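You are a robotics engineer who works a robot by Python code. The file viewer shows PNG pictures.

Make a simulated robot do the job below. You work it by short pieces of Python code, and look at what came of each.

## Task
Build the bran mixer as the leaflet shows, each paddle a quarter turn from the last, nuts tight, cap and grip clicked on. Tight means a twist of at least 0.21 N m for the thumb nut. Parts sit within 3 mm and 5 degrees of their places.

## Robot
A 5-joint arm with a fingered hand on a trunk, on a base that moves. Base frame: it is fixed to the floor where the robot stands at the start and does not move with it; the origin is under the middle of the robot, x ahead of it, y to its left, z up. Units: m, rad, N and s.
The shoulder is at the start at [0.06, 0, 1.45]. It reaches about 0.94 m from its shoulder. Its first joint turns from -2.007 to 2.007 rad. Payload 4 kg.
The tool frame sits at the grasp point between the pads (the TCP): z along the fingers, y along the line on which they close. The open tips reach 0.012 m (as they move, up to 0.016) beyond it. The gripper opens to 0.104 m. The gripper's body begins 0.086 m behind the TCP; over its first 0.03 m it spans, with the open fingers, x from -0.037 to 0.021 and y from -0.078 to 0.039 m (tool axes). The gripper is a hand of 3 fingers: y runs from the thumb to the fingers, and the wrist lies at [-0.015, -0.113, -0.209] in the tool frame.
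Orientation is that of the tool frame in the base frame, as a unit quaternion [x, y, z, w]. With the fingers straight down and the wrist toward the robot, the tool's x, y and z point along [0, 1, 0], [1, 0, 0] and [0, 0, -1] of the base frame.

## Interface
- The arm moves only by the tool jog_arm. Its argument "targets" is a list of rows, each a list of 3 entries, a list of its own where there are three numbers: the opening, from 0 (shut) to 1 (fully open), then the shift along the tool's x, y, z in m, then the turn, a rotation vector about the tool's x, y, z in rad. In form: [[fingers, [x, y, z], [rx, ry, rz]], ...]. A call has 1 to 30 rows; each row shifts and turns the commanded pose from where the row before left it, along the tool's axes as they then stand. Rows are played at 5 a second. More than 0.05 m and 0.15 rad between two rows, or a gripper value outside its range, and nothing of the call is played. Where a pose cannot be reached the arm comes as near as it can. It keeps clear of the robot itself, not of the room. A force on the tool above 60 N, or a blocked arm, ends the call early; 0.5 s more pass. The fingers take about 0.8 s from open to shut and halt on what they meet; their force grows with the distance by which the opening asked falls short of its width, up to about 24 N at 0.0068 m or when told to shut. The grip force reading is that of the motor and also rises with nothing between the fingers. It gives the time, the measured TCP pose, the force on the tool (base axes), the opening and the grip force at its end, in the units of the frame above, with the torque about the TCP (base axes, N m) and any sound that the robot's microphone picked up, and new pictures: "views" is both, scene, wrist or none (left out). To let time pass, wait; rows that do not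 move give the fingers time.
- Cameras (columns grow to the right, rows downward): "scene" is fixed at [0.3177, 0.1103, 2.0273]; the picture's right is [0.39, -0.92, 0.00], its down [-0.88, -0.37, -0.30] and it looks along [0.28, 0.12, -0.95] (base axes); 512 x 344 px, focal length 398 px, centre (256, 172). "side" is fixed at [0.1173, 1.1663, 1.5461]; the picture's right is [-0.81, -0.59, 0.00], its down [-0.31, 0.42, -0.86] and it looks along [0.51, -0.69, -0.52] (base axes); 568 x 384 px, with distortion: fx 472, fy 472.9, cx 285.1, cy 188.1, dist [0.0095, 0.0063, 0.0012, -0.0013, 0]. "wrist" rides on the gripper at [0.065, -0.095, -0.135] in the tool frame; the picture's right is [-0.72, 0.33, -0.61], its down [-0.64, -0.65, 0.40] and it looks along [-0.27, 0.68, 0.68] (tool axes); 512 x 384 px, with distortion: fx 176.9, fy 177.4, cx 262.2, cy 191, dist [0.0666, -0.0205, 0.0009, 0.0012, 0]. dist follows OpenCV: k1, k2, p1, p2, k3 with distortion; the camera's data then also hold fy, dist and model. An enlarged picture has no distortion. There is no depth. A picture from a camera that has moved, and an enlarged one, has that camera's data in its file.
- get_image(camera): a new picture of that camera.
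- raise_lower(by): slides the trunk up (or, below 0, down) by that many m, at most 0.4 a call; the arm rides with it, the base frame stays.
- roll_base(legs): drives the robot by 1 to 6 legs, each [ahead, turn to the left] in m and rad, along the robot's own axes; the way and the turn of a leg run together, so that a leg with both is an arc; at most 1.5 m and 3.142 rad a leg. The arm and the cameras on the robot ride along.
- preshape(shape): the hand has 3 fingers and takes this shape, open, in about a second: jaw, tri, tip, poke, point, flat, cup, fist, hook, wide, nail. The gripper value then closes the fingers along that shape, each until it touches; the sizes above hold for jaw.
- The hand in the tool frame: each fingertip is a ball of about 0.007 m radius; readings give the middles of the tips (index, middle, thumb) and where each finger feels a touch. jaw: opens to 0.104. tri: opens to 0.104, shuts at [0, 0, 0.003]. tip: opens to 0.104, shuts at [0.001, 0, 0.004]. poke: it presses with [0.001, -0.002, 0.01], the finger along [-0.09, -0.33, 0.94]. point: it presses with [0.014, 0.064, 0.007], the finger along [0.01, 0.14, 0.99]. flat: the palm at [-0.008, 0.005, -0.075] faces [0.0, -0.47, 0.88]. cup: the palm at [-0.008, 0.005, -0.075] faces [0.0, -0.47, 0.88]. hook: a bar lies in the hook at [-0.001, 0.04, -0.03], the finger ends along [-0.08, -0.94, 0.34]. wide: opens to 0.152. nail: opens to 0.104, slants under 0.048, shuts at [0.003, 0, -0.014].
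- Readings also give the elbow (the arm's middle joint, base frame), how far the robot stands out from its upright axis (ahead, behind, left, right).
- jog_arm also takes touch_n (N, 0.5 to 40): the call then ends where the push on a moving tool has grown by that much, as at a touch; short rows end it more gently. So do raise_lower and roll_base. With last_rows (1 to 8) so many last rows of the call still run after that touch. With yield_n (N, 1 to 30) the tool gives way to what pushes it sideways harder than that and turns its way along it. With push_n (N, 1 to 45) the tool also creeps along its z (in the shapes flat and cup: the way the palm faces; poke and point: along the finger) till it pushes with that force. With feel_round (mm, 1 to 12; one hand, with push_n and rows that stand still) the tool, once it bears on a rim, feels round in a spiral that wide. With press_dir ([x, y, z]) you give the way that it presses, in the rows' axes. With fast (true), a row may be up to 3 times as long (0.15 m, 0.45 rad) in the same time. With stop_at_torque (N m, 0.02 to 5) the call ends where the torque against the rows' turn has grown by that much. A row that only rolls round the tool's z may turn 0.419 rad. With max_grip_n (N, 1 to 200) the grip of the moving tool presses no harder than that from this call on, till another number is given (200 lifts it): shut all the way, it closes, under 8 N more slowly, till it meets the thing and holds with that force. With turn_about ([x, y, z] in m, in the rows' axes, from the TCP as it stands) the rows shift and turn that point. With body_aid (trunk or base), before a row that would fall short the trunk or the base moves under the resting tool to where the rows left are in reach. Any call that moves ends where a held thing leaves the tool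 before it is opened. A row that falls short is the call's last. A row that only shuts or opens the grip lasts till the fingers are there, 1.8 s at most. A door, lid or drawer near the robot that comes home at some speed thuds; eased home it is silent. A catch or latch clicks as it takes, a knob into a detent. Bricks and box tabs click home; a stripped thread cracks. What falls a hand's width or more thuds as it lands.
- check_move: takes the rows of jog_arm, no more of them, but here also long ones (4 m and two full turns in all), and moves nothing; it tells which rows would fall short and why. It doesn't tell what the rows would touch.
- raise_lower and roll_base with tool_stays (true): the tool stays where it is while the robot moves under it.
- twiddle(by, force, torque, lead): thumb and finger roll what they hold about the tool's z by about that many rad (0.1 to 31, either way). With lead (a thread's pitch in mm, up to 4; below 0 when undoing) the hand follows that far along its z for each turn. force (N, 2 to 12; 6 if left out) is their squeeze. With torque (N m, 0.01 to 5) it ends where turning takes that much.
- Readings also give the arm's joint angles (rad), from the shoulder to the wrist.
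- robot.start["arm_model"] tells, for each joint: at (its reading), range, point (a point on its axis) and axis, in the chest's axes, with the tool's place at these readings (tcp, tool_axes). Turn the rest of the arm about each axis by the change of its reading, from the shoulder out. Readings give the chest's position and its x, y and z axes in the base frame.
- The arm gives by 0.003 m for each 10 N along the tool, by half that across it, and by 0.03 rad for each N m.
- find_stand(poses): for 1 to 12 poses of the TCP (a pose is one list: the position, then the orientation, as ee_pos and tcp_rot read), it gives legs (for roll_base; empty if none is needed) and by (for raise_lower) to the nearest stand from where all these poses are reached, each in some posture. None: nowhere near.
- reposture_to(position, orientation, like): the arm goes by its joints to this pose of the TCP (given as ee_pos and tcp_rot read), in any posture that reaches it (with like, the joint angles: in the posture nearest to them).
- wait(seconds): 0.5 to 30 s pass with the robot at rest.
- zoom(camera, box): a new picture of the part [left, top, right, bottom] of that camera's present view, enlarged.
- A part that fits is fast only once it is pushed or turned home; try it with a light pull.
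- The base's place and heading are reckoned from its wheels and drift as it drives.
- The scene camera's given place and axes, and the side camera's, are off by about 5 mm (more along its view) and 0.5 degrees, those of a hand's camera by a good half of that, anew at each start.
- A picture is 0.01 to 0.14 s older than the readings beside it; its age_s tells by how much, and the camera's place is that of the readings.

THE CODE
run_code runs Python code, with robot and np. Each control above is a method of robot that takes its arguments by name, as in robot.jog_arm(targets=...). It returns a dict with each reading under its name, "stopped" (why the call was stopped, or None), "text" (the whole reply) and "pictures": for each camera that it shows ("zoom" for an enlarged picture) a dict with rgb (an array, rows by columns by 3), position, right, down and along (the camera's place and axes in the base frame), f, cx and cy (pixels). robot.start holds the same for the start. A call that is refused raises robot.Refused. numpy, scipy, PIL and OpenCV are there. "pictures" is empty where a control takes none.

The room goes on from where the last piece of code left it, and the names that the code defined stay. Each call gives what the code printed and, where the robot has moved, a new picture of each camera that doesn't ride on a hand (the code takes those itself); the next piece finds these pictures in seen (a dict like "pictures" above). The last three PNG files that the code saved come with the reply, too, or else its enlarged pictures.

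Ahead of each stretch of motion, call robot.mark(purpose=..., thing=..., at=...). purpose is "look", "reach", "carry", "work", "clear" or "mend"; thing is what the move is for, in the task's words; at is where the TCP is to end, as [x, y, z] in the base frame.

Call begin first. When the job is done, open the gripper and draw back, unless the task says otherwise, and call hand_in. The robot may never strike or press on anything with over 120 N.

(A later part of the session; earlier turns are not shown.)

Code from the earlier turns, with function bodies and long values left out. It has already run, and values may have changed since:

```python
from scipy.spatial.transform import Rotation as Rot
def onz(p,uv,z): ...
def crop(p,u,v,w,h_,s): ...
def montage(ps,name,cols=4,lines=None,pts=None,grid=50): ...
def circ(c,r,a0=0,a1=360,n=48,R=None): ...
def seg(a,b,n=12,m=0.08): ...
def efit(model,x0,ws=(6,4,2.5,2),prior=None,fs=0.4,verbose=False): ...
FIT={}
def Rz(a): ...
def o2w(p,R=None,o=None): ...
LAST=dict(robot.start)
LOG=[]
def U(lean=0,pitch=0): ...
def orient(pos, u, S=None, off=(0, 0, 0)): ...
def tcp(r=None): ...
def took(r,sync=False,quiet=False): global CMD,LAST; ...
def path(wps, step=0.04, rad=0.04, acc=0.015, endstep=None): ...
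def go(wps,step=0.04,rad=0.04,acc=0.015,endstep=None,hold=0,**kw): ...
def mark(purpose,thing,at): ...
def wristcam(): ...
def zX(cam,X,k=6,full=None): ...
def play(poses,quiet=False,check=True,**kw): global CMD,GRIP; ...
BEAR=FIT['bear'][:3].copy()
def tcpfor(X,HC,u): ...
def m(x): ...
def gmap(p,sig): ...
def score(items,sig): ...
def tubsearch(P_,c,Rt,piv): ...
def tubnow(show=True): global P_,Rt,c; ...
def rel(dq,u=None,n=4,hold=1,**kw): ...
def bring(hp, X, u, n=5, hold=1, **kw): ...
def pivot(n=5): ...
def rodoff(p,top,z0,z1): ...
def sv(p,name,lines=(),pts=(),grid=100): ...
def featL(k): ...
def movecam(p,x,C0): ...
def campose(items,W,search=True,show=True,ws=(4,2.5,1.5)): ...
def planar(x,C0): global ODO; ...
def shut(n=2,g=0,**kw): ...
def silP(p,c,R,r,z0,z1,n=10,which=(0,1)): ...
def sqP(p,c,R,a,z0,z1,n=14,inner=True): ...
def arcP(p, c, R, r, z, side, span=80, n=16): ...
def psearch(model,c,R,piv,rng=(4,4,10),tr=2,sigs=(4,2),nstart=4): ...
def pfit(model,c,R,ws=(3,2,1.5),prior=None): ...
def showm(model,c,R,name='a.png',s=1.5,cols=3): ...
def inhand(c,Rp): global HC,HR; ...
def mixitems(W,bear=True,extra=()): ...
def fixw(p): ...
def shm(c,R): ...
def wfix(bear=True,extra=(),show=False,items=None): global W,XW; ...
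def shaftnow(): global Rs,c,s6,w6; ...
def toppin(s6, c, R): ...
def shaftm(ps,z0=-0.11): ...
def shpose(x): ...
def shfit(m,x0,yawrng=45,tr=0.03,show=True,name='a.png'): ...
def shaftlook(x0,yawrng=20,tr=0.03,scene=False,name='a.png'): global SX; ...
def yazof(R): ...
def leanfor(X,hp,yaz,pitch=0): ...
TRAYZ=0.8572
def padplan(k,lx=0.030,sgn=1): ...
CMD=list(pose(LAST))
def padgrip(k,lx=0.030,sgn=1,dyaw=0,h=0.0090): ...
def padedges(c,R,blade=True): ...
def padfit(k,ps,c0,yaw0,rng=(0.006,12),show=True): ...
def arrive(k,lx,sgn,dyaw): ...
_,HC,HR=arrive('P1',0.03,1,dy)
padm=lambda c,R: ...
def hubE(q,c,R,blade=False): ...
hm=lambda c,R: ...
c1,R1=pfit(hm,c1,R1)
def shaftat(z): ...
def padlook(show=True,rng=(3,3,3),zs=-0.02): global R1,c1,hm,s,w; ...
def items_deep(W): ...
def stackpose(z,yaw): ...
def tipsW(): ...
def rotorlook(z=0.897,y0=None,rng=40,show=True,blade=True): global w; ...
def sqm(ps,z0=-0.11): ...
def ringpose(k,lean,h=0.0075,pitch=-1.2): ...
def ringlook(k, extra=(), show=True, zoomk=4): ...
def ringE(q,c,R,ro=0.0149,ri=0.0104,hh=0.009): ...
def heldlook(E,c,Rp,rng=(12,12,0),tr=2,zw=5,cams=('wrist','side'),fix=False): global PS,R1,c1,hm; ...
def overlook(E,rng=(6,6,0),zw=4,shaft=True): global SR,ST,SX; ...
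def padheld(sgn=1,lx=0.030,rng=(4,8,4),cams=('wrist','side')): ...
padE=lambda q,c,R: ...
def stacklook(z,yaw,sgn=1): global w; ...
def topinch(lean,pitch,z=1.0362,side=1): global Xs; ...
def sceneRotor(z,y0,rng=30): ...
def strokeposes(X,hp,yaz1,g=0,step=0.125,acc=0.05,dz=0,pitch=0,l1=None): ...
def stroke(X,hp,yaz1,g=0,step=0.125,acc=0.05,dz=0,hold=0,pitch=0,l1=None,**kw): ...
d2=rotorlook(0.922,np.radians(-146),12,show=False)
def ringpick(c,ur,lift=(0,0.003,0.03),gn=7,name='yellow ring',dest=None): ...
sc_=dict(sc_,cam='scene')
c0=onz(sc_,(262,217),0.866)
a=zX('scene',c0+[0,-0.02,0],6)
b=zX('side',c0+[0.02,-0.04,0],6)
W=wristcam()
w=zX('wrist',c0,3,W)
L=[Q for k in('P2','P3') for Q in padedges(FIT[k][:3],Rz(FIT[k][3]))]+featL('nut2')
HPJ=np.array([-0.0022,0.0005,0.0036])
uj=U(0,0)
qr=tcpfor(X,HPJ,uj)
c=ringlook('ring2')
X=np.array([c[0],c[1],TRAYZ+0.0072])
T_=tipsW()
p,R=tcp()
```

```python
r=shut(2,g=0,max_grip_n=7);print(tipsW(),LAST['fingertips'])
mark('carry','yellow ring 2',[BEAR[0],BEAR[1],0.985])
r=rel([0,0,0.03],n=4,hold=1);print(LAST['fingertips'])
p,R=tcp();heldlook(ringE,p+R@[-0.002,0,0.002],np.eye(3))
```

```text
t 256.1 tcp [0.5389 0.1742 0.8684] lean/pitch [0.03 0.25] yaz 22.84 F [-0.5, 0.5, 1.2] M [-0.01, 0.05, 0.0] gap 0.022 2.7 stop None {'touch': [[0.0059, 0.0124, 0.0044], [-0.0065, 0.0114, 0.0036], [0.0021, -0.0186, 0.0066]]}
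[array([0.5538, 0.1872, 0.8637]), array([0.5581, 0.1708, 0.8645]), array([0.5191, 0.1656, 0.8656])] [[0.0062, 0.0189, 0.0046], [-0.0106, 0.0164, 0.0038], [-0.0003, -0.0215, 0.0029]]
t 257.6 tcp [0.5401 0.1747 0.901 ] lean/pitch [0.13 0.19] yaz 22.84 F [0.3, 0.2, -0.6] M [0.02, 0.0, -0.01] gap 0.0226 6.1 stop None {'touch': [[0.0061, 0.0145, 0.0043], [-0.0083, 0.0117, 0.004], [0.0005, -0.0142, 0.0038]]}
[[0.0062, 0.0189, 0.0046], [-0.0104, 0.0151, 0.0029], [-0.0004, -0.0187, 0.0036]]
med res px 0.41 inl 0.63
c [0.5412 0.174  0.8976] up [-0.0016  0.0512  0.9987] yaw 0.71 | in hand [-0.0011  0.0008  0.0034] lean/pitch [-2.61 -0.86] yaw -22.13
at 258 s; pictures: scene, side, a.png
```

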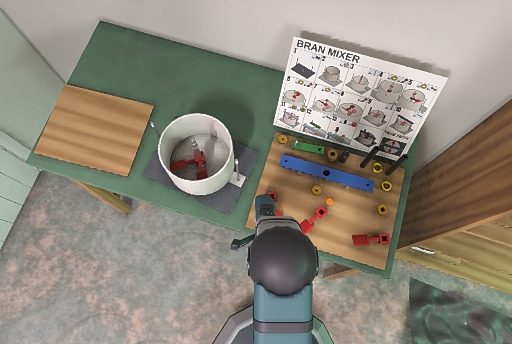

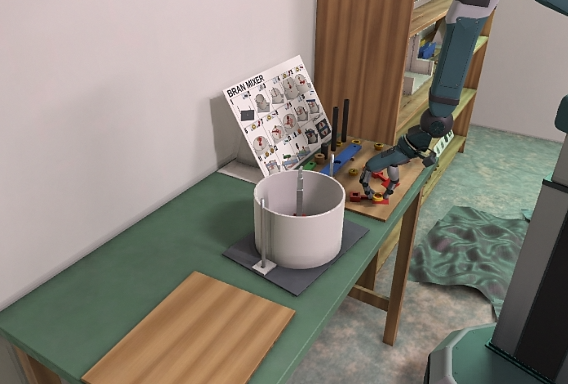

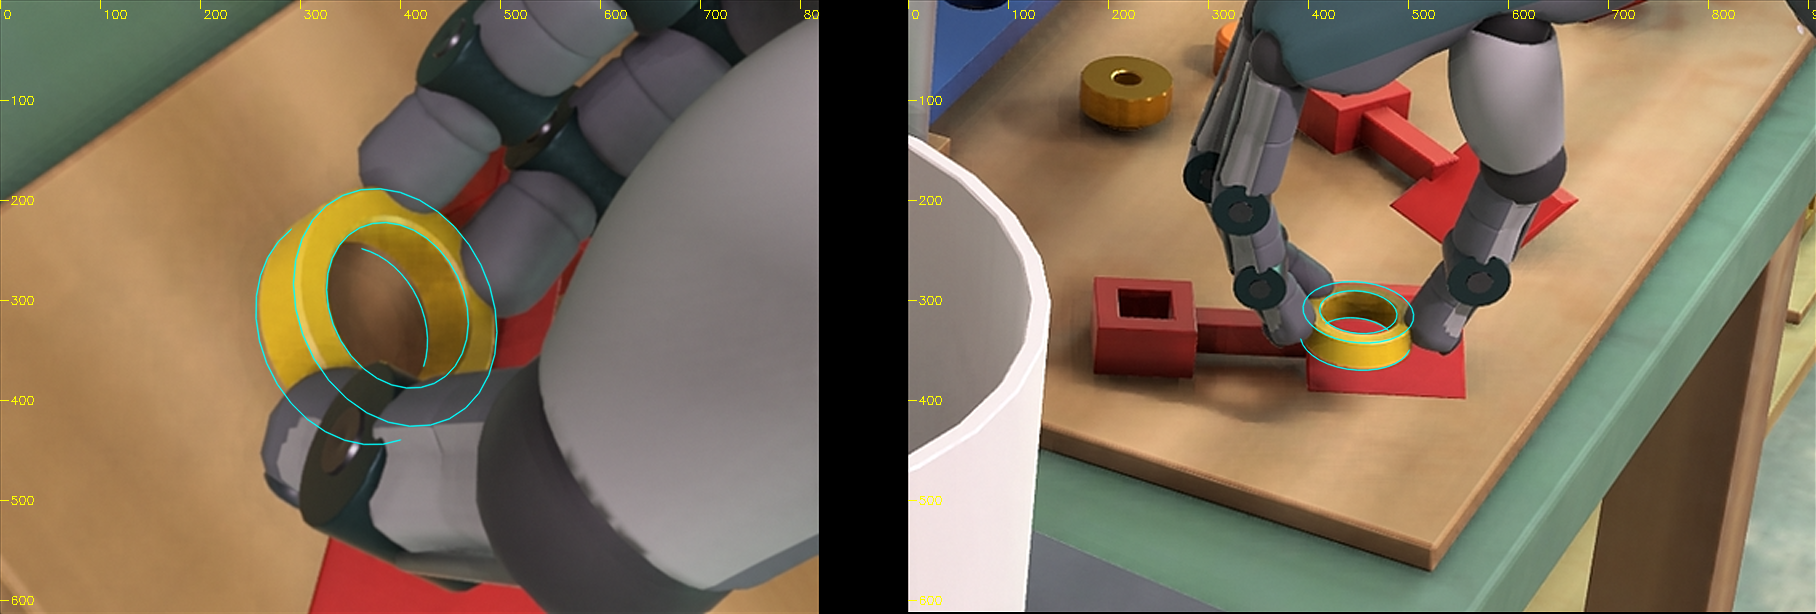

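```python
HC0=HC.copy();A0=PS[0]
r=took(robot.wait(seconds=1.0));print(LAST['fingertips'])
p,R=tcp();heldlook(ringE,c1,R1,rng=(2,2,0));print((HC-HC0)*1000)
montage([crop(A0,256,192,300,260,2.5),crop(PS[0],256,192,300,260,2.5)],'a.png',cols=2,grid=100)
```

```text
t 258.6 tcp [0.54   0.1747 0.9009] lean/pitch [0.13 0.19] yaz 22.84 F [-0.4, -0.1, 0.3] M [0.0, -0.01, 0.0] gap 0.0227 6.8 stop None {'touch': [[0.0056, 0.0147, 0.0046], [-0.0085, 0.0123, 0.0035], [0.0007, -0.0132, 0.0035]]}
[[0.0062, 0.0189, 0.0046], [-0.0114, 0.0149, 0.0025], [-0.0004, -0.0187, 0.0036]]
med res px 0.38 inl 0.65
c [0.541  0.1744 0.8978] up [-0.0342  0.0328  0.9989] yaw 14.07 | in hand [-0.0006  0.0009  0.0031] lean/pitch [-2.37  1.27] yaw -8.77
[ 0.4635  0.112  -0.3005]
at 259 s; pictures: scene, side, a.png
```

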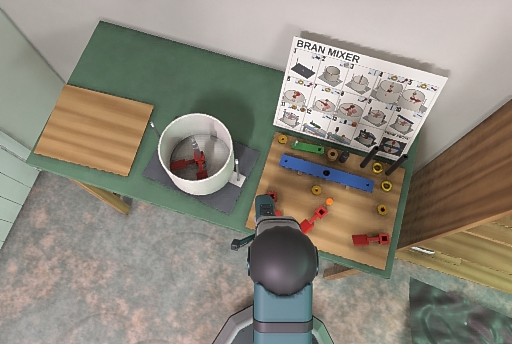

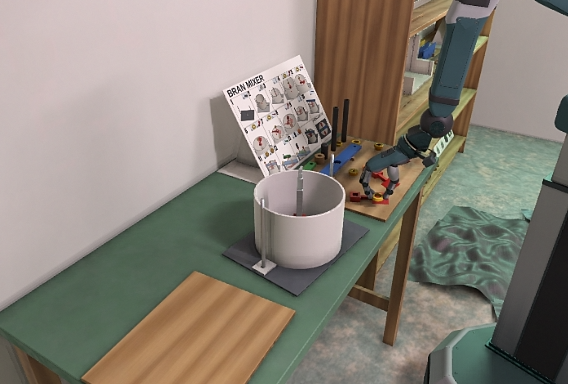

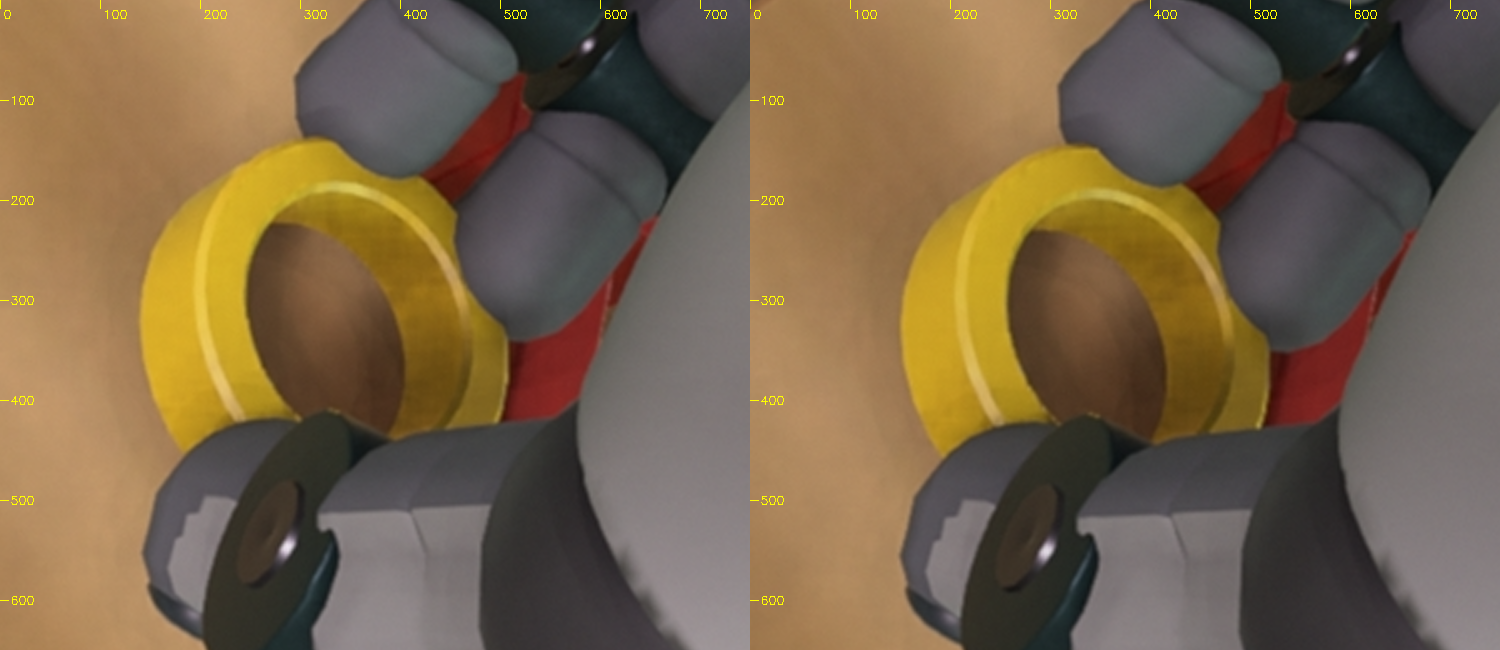

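```python
SX=np.array([0,0,d2,1.052]);ST,SR=shpose(SX)
uj=U(-1.5,0);q=tcpfor(ST+[-0.001,-0.0015,0.018],HC,uj);p0=o2w(*CMD)[0]
r=go([([0.575,0.19,1.06],uj),([0.60,0.29,1.088],uj),(q+[-0.002,-0.015,0.010],uj),(q,uj)],step=0.032,rad=0.06,acc=0.01,endstep=0.006,hold=0)
print(LAST['fingertips'])
overlook(ringE);SX[3]=1.052;ST,SR=shpose(SX)
```

```text
t 262.3 tcp [0.6251 0.4106 1.0729] lean/pitch [-1.54 -0.25] yaz 36.4 F [0.3, -0.1, -0.5] M [0.04, 0.0, 0.01] gap 0.022 7.3 stop None {'touch': [[0.0045, 0.0141, 0.0039], [-0.0084, 0.0123, 0.005], [0.0, -0.0131, 0.0025]]}
[[0.0062, 0.0189, 0.0046], [-0.0114, 0.0149, 0.0025], [-0.0009, -0.0185, 0.0031]]
med res px 0.49 inl 0.62
camera shift mm [1.7398 2.0817 0.3844] rot deg [-0.0284  0.1042 -0.012 ]
med res px 0.35 inl 0.67
c [0.6262 0.4104 1.0709] up [ 0.0122 -0.0031  0.9999] yaw 27.61 | in hand [-0.0009  0.0008  0.0019] lean/pitch [-0.98 -0.71] yaw -8.8
med res px 0.28 inl 0.72
shaft top [0.6265 0.411  1.0524] off mm [ 0.1572 -0.2523] tilt deg [ 0.05 -0.08] yaw -145.91
part - shaft axis mm [-0.3671 -0.5666  0.    ]
at 262 s; pictures: scene, side, a.png, b.png
```

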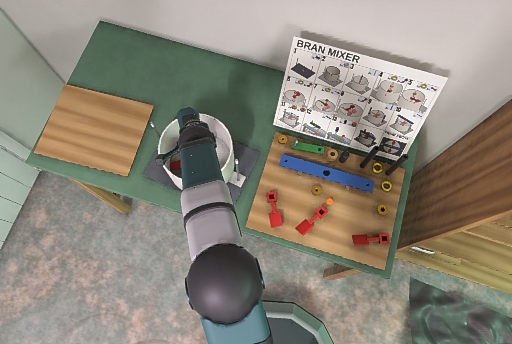

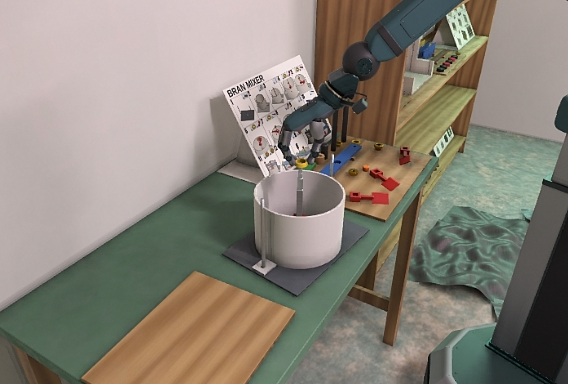

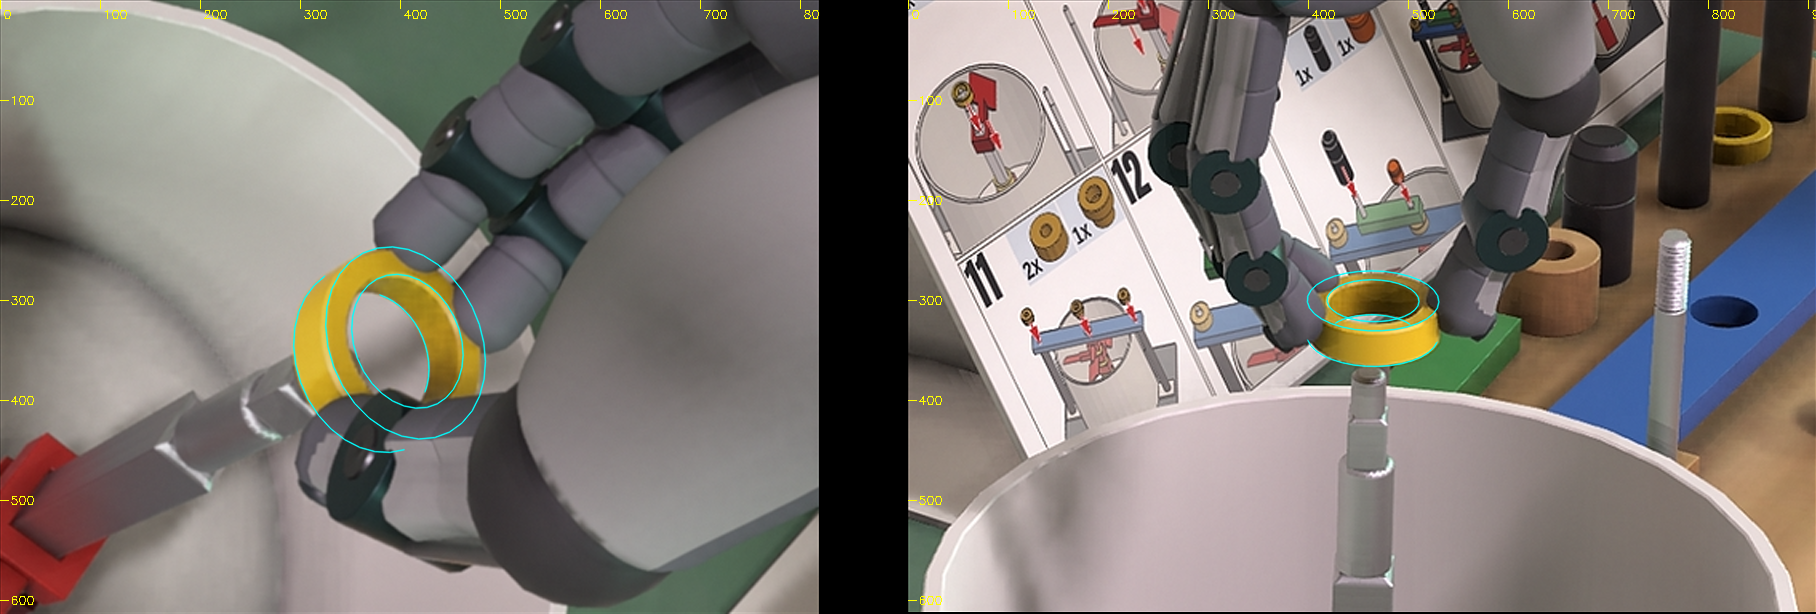

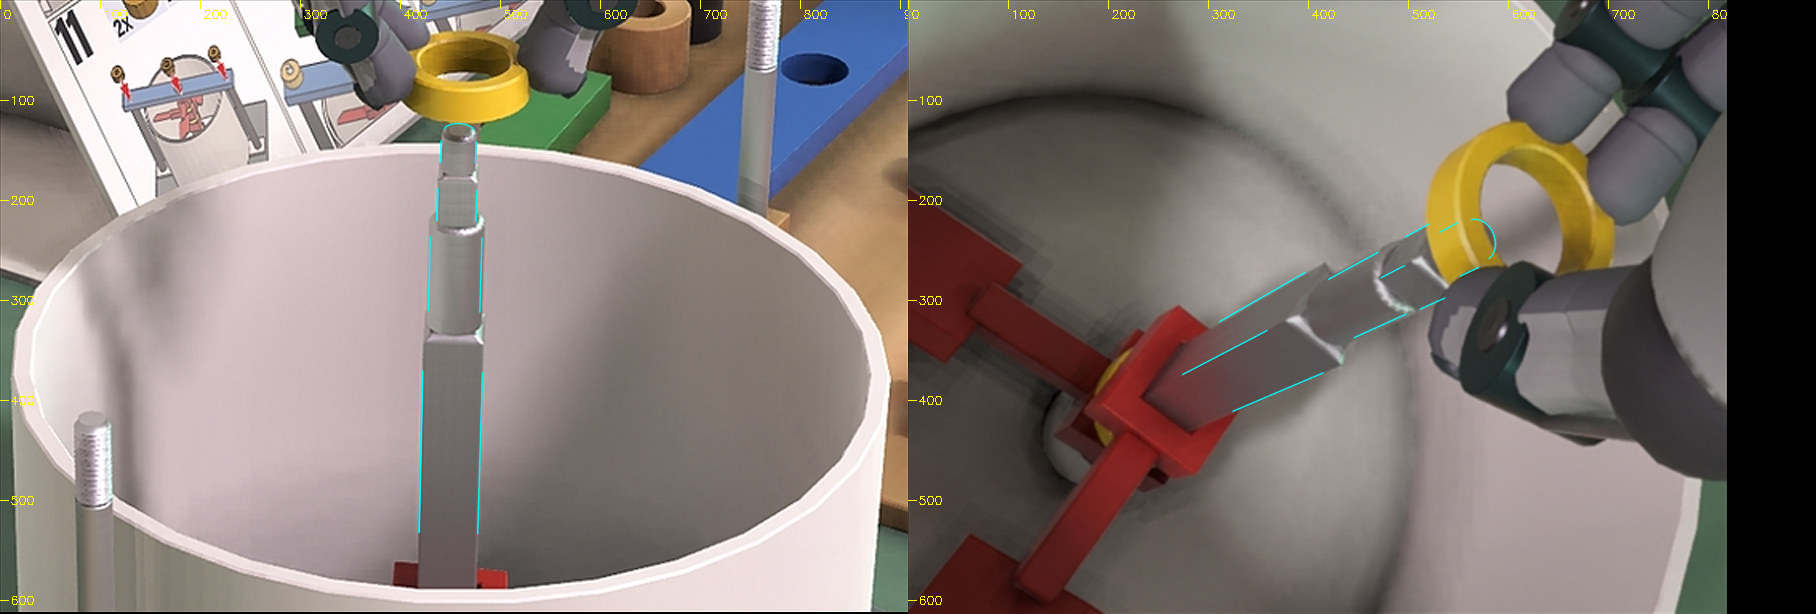

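```python
r=rel([0.0004,0.0005,-0.056],n=5,hold=0)
r=rel([0,0,-0.032],n=4,hold=0,touch_n=3)
W=wristcam();p,R=tcp();c=p+R@HC
a=zX('wrist',c,4,W);b=zX('side',c+[0,0,0.035],6)
montage([crop(a,256,192,512,384,1.6),crop(b,284,192,568,384,1.6)],'a.png',cols=2,grid=0)
```

```text
t 263.5 tcp [0.6248 0.4102 1.0167] lean/pitch [-1.33 -0.35] yaz 36.4 F [-0.2, 0.1, -0.1] M [0.01, 0.0, 0.01] gap 0.022 7.0 stop None {'touch': [[0.0054, 0.0144, 0.0041], [-0.0075, 0.0122, 0.0044], [-0.0005, -0.0128, 0.0019]]}
t 265.3 tcp [0.6246 0.4094 0.9872] lean/pitch [-1.38 -0.2 ] yaz 36.51 F [0.2, 0.5, 0.3] M [0.02, 0.01, -0.01] gap 0.0218 7.1 stop None {'touch': [[0.0048, 0.014, 0.004], [-0.0068, 0.0135, 0.0056], [0.0008, -0.0132, 0.0031]]}
at 265 s; pictures: scene, side, a.png
```

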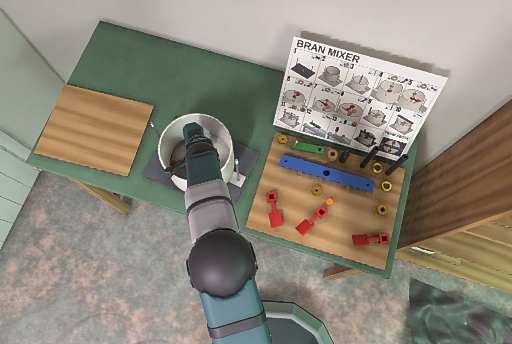

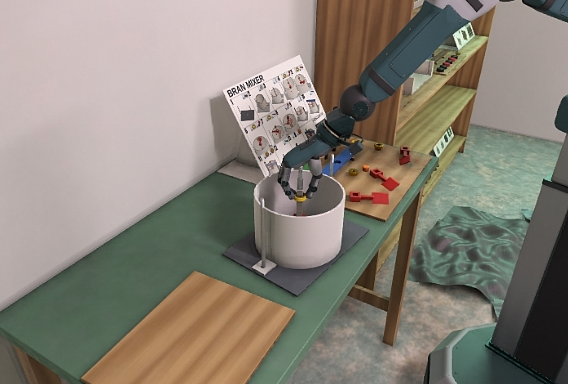

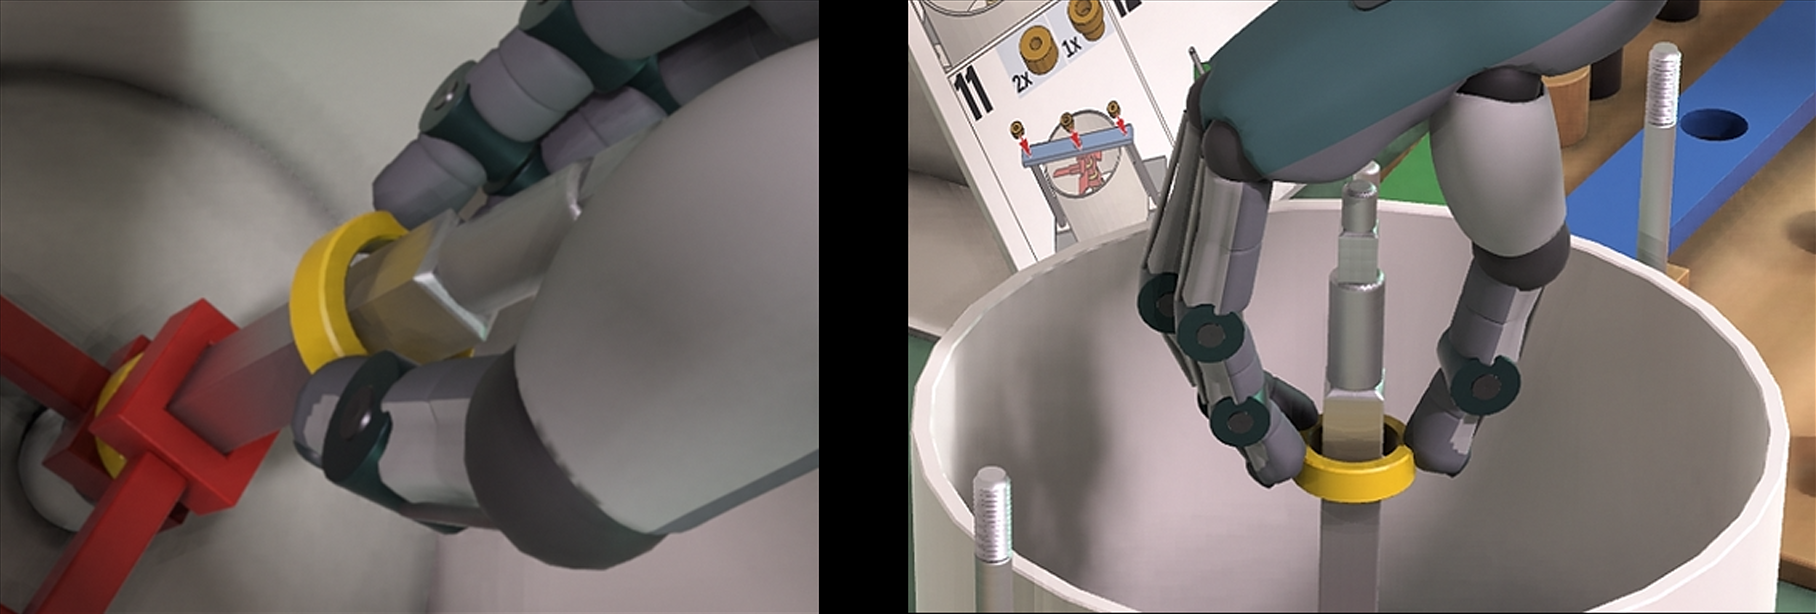

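```python
mark('clear','yellow ring 2',[0.62,0.39,1.09])
r=rel([0,0,-0.005],n=1,hold=0)
r=shut(1,g=0.38);print(r['text'][-200:])
W=wristcam();c=np.array([BEAR[0],BEAR[1],0.931])
a=zX('wrist',c,5,W);b=zX('side',c+[0,0,0.06],6)
montage([crop(a,256,192,512,384,1.6),crop(b,284,192,568,384,1.6)],'a.png',cols=2,grid=0,lines=[circ(c,0.0149)])
```

```text
t 265.7 tcp [0.6257 0.4108 0.9836] lean/pitch [-1.38 -0.2 ] yaz 36.51 F [-0.9, 0.1, 0.0] M [-0.02, 0.02, -0.03] gap 0.0218 7.3 stop None {'touch': [[0.0048, 0.0141, 0.0039], [-0.0063, 0.0125, 0.0062], [0.0009, -0.0129, 0.0031]]}
t 266.9 tcp [0.6255 0.4107 0.9837] lean/pitch [-1.38 -0.2 ] yaz 36.51 F [-0.2, -0.4, 0.3] M [0.04, 0.01, 0.01] gap 0.0394 0.1 stop None {}
y, heading: [0.0825, -0.0829, 1.381]
stands out: [0.638, 0.286, 0.326, 0.491]
chest position: [0.0856, -0.0855, 1.3067]
chest axes: [[0.1891, 0.982, 0.0], [-0.982, 0.1891, 0.0001], [0.0001, 0.0, 1.0]]
at 267 s; pictures: scene, side, a.png
```

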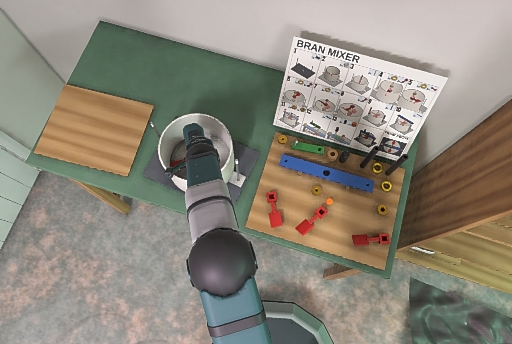

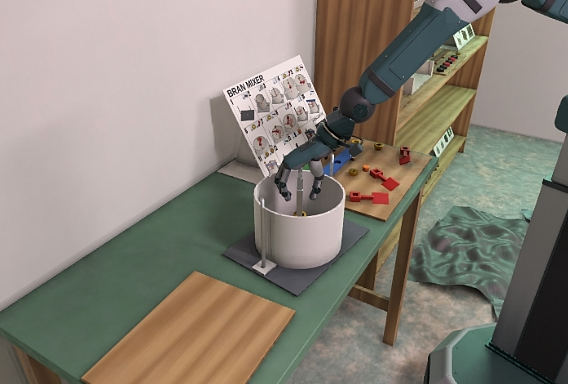

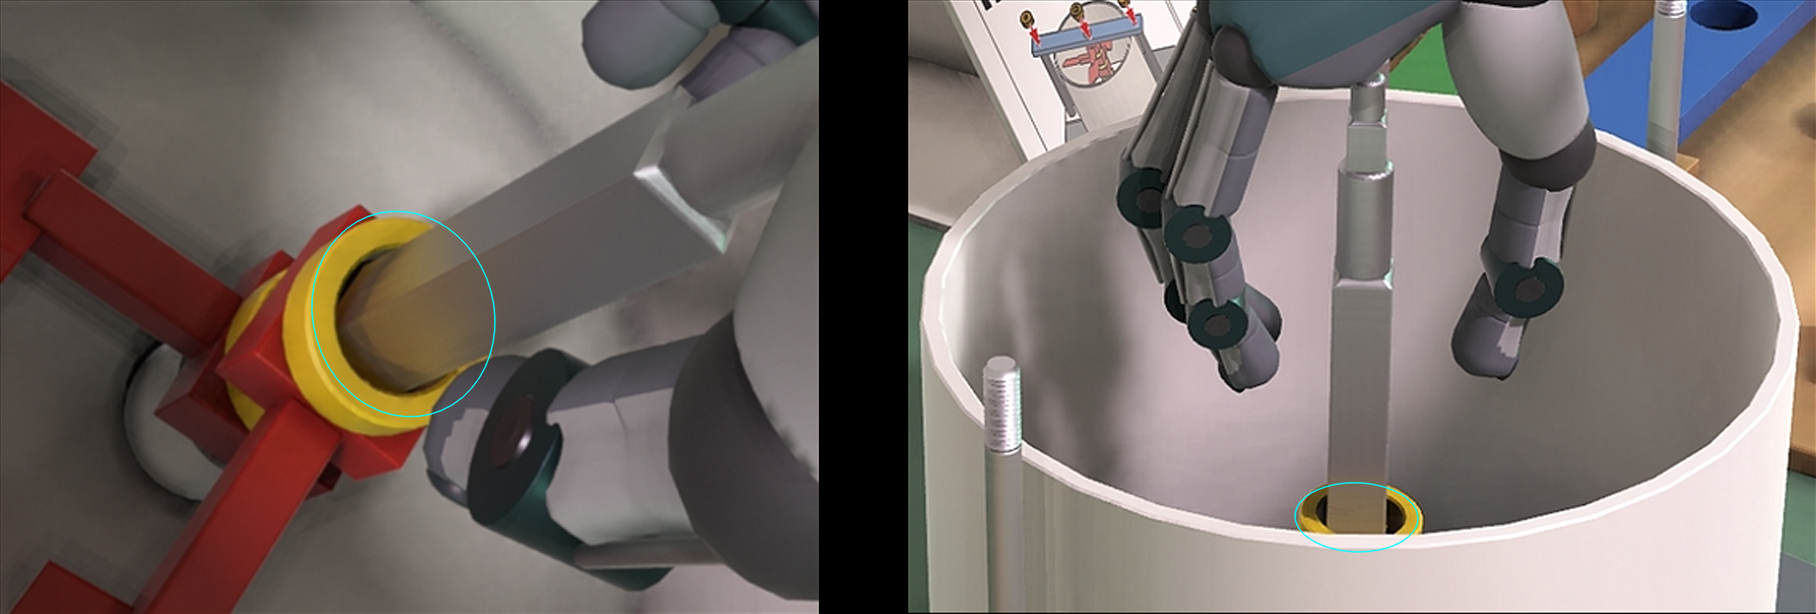

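```python
x=FIT['P2'];Xh=np.array([x[0],x[1],TRAYZ+0.0112]);HP0=np.array([0.0005,0,0.0034]);uh=U(-52,3);qh=tcpfor(Xh,HP0,uh)
print('yaz',np.degrees(yazof(orient(qh,uh))),'face',np.degrees(x[3])+90)
p0=o2w(*CMD)[0]
ps=path([([p0[0],p0[1],1.085],uj,0.38),([0.612,0.25,1.085],U(-18,1),0.45),(qh+[0,0.0,0.11],U(-45,3),0.5),(qh+[0,0,0.05],uh,0.5)],step=0.045,rad=0.03,acc=0.015,endstep=0.008)
mark('reach','paddle 3',qh)
r=play(ps)
r=took(robot.preshape(shape='tip'));GRIP=1.0
W=wristcam();w=zX('wrist',FIT['P2'][:3]+[-0.02,-0.015,0],2.5,W)
keep=FIT['P2'].copy();padfit('P2',[w],keep[:2],keep[3],rng=(0.003,3));print((FIT['P2']-keep)[:2]*1000)
```

```text
yaz -30.7237034148108 face -57.87707296024209
t 270.7 tcp [0.6062 0.1666 0.921 ] lean/pitch [-51.86   2.84] yaz -30.64 F [0.3, 0.0, -0.9] M [-0.03, 0.0, 0.01] gap 0.0504 0.1 stop None {}
t 271.6 tcp [0.6062 0.1664 0.9213] lean/pitch [-51.86   2.84] yaz -30.64 F [0.8, -0.7, -0.9] M [0.01, 0.01, 0.0] gap 0.0956 0.0 stop None {}
med res px 0.26 inl 0.68
P2 [0.6087 0.1676] -150.5
[ 1.3821 -1.8813]
at 273 s; pictures: scene, side, a.png
```

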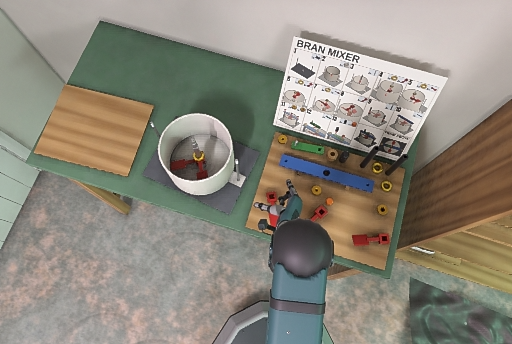

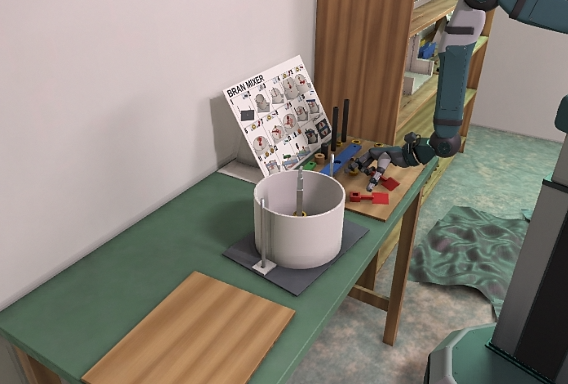

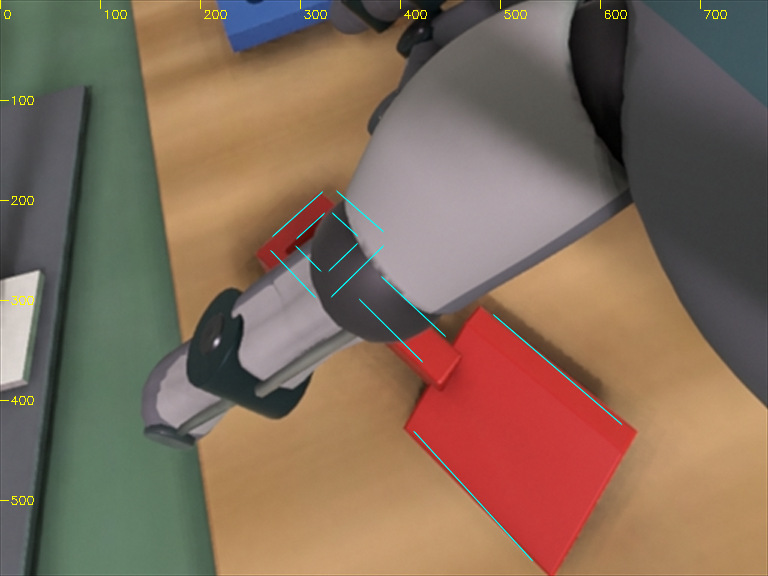

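```python
FIT['P2']=keep
r=bring(HP0,Xh+[0,0,0.012],uh,n=4,hold=0,g=0.48)
r=bring(HP0,Xh+[0,0,0.0005],uh,n=2,hold=0,touch_n=3)
T_=tipsW();print(T_,(T_[0]+T_[2])/2-Xh)
r=shut(2,g=0,max_grip_n=6)
T_=tipsW();print(T_,(T_[0]+T_[2])/2-Xh)
a=zX('side',Xh+[-0.02,-0.02,0],6);W=wristcam();w=zX('wrist',Xh+[-0.015,-0.01,0],3,W)
montage([crop(w,256,192,512,384,1.6),crop(a,284,192,568,384,1.6)],'a.png',cols=2,grid=0,lines=padedges(keep[:3],Rz(keep[3])))
```

```text
t 277.0 tcp [0.6053 0.1677 0.8818] lean/pitch [-51.91   2.82] yaz -30.59 F [0.0, -0.1, -0.3] M [0.0, 0.01, 0.03] gap 0.0483 0.1 stop None {}
t 277.9 tcp [0.6069 0.1683 0.8694] lean/pitch [-51.91   2.82] yaz -30.59 F [-0.4, 0.0, 1.0] M [0.0, -0.01, 0.04] gap 0.0493 0.0 stop None {}
[array([0.6358, 0.155 , 0.8654]), array([0.5836, 0.1333, 0.8912]), array([0.5802, 0.1868, 0.8693])] [ 0.0007  0.0014 -0.0011]
t 279.4 tcp [0.6069 0.1682 0.8695] lean/pitch [-51.91   2.82] yaz -30.59 F [-0.5, -0.2, 0.1] M [-0.03, 0.0, 0.02] gap 0.029 5.6 stop None {'touch': [[0.0012, 0.013, 0.005], None, [-0.001, -0.0176, 0.001]]}
[array([0.6239, 0.1607, 0.8664]), array([0.581 , 0.1306, 0.8934]), array([0.588 , 0.1821, 0.8689])] [-0.0013  0.0019 -0.0007]
at 279 s; pictures: scene, side, a.png
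```

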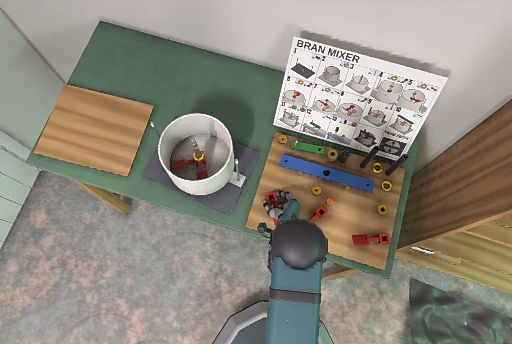

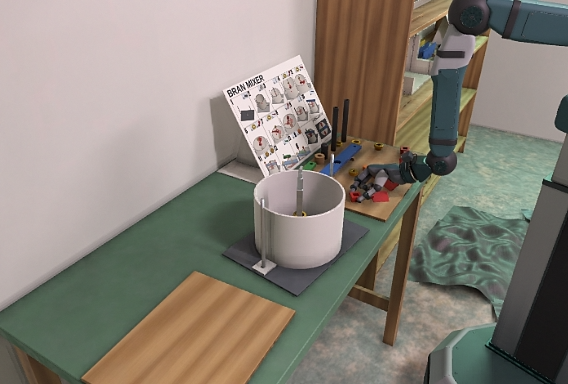

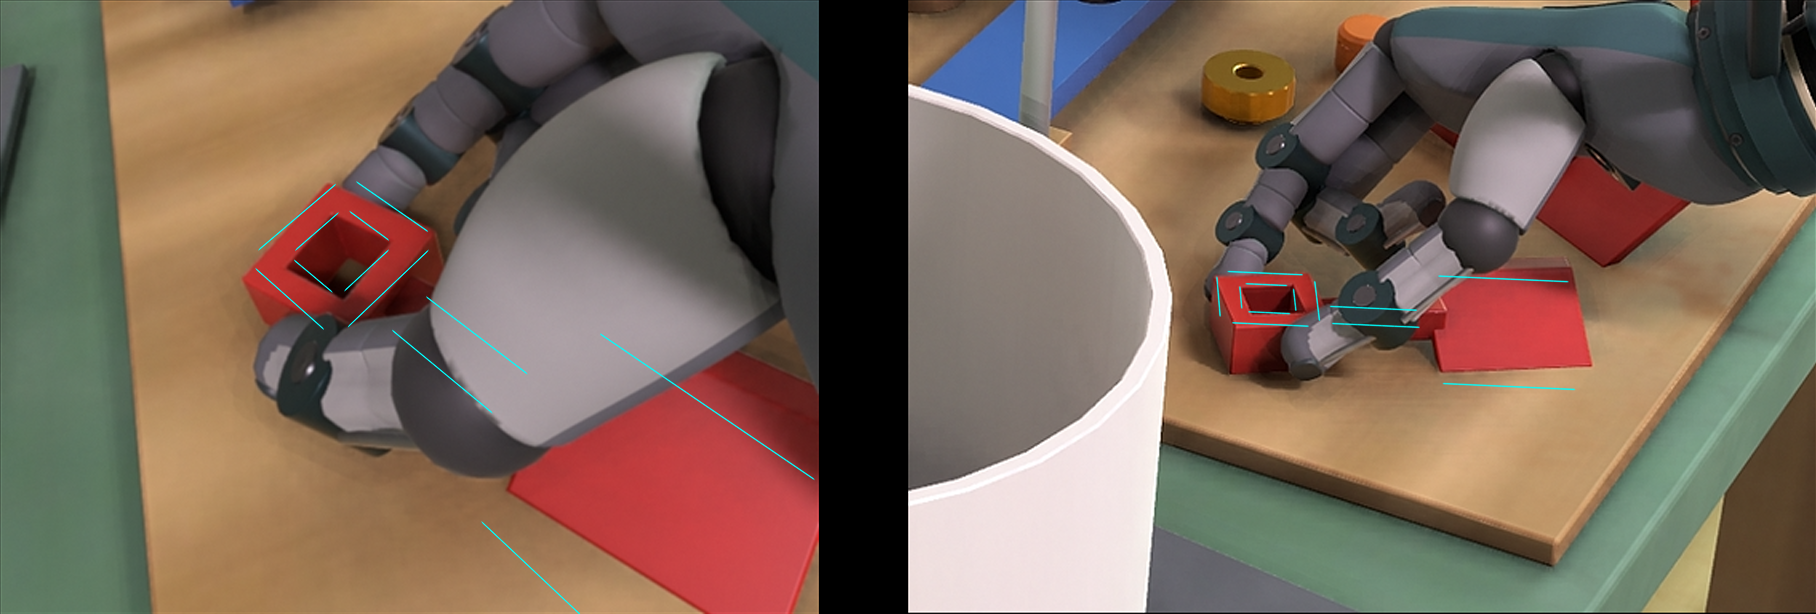

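```python
mark('work','paddle 3',tcpfor(Xh,HP0,U(12,1)))
hp=np.array([0.0003,-0.002,0.003]);Xc=Xh+[0,0,0.0]
r=stroke(Xc,hp,np.radians(28),pitch=1.5)
def trayPad(k,c,yaw,rng=(0.004,12),cams=('wrist','side')):
    W=wristcam();cc=np.array([c[0],c[1],0.8733])+Rz(yaw)@[0.03,0,0]
    ps=[zX('wrist',cc,2.5,W) if q=='wrist' else zX(q,cc,6) for q in cams];padfit(k,ps,c[:2],yaw,rng=rng)
T_=tipsW();trayPad('P2',(T_[0]+T_[2])/2,np.radians(-82))
```

```text
t 282.7 tcp [0.6085 0.1711 0.8725] lean/pitch [5.72 1.52] yaz 28.11 F [-0.2, -0.3, 1.6] M [0.02, 0.04, 0.0] gap 0.0276 5.9 stop None {'touch': [[0.0009, 0.0117, 0.0031], None, [0.0002, -0.0166, 0.003]]}
med res px 0.35 inl 0.64
P2 [0.6079 0.1671] -81.2
at 283 s; pictures: scene, side, a.png
```

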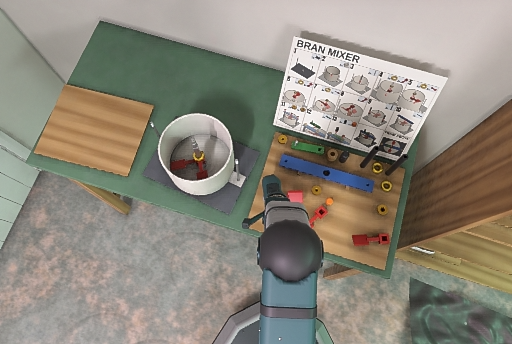

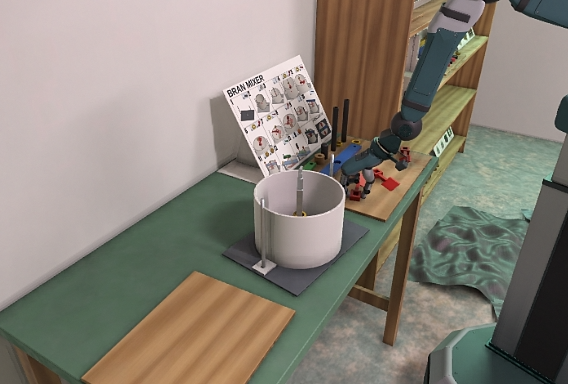

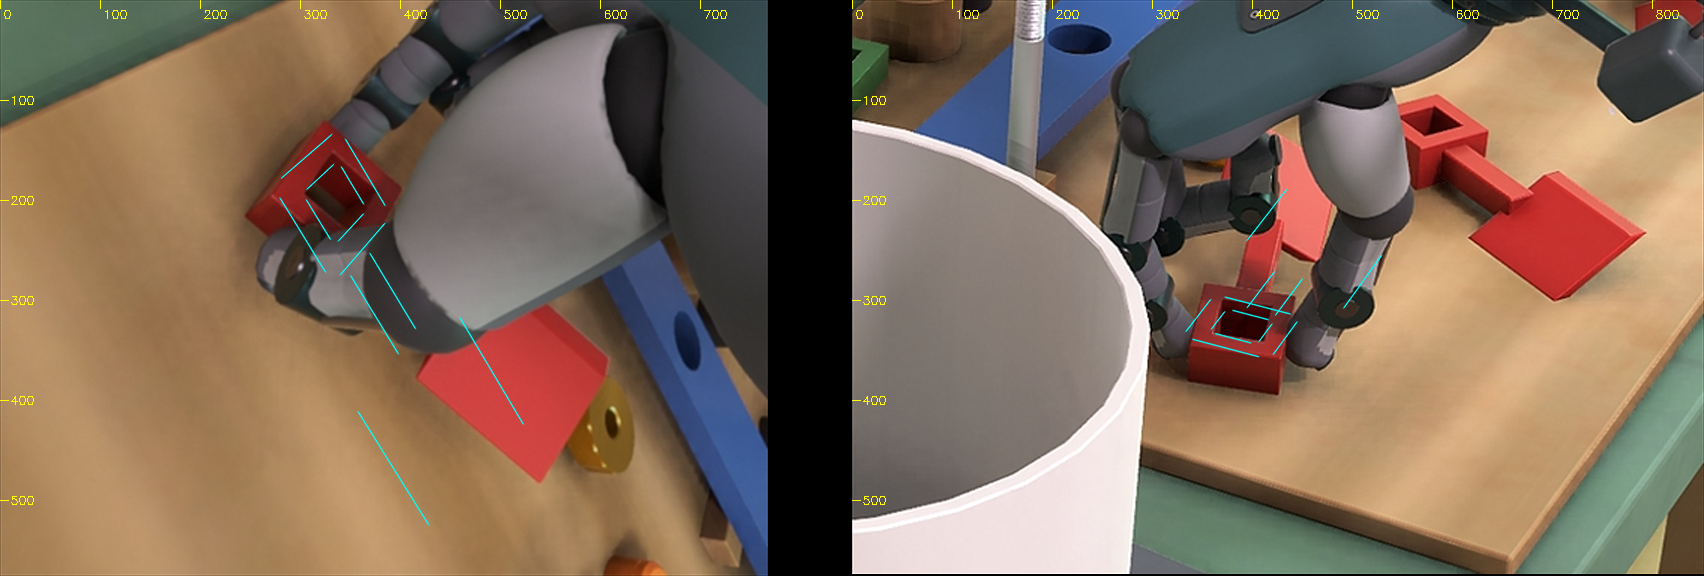

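```python
T_=tipsW();m_=(T_[0]+T_[2])/2;Rp=Rz(np.radians(-66))@Rot.from_rotvec([0,-np.radians(12),0]).as_matrix()
def padE2(q,c,R):
    L=hubE(q,c,R,False)
    if q['cam']!='side':L+=[seg(c+R@[0.055,-0.0168,-0.0152],c+R@[0.0896,-0.0168,-0.0152],10),seg(c+R@[0.07,0.0165,0],c+R@[0.0896,0.0165,0],6)]
    return L
heldlook(padE2,np.array([m_[0],m_[1],0.876]),Rp,rng=(8,8,8),tr=3,zw=2.5)
print('tilt',np.degrees(np.arcsin(R1[2,0])))
```

```text
med res px 0.25 inl 0.83
c [0.6068 0.1692 0.8773] up [-0.1017  0.2107  0.9722] yaw -69.43 | in hand [-0.0013 -0.0025 -0.0046] lean/pitch [-7.8   0.93] yaw -97.55
tilt 13.48006721468351
at 283 s; pictures: a.png
```

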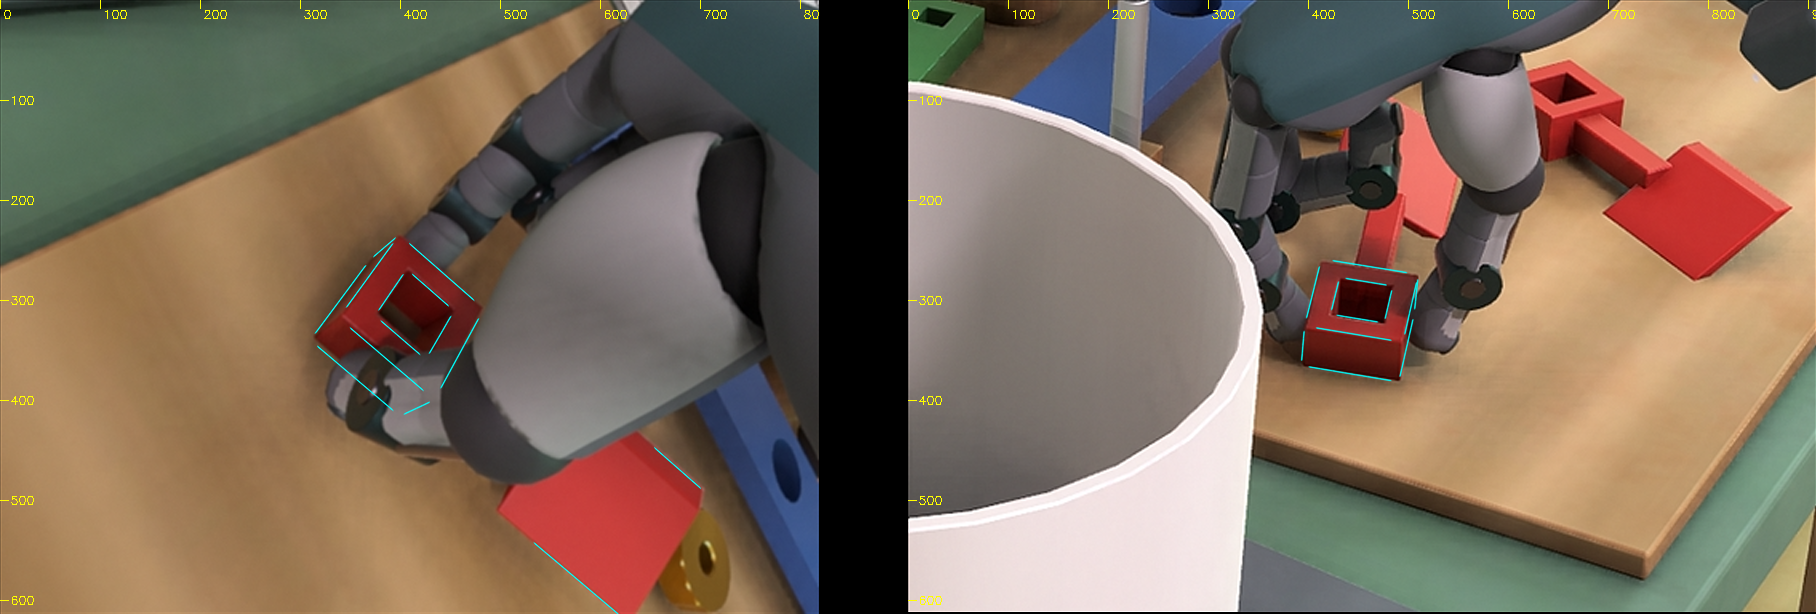

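```python
pc,Rc=o2w(*CMD)
r=stroke(pc+Rc@hp+[0,0,-0.0012],hp,np.radians(22.3),pitch=1.0)
r=shut(1,g=0.42)
trayPad('P2',c1,np.radians(-75),rng=(0.004,8))
for dy in(-4,-2,0,2,4):
    g,u=padgrip('P2',0.033,1,dy);print(dy,g,np.degrees(np.arctan2(u[0],u[2])).round(1),np.degrees(arrive('P2',0.033,1,dy)[0]).round(1))
```

```text
t 283.7 tcp [0.6097 0.17   0.8714] lean/pitch [1.72 0.91] yaz 22.16 F [-0.1, -0.3, 1.0] M [-0.01, 0.03, -0.02] gap 0.0274 6.2 stop None {'touch': [[0.0005, 0.0118, 0.0028], None, [0.0005, -0.0157, 0.0033]]}
t 284.9 tcp [0.6097 0.1698 0.8713] lean/pitch [1.78 1.01] yaz 22.16 F [0.3, 0.2, 0.2] M [-0.01, -0.05, -0.01] gap 0.0438 0.1 stop None {}
med res px 0.41 inl 0.62
P2 [0.6088 0.1647] -74.0
-4 [0.6181 0.1319 0.8697] -2.4 -57.8
-2 [0.6181 0.132  0.8697] -1.0 -55.8
0 [0.6181 0.132  0.8697] 0.4 -53.8
2 [0.6181 0.1321 0.8697] 1.8 -51.9
4 [0.6181 0.1322 0.8697] 3.2 -49.9
at 285 s; pictures: scene, side, a.png
```

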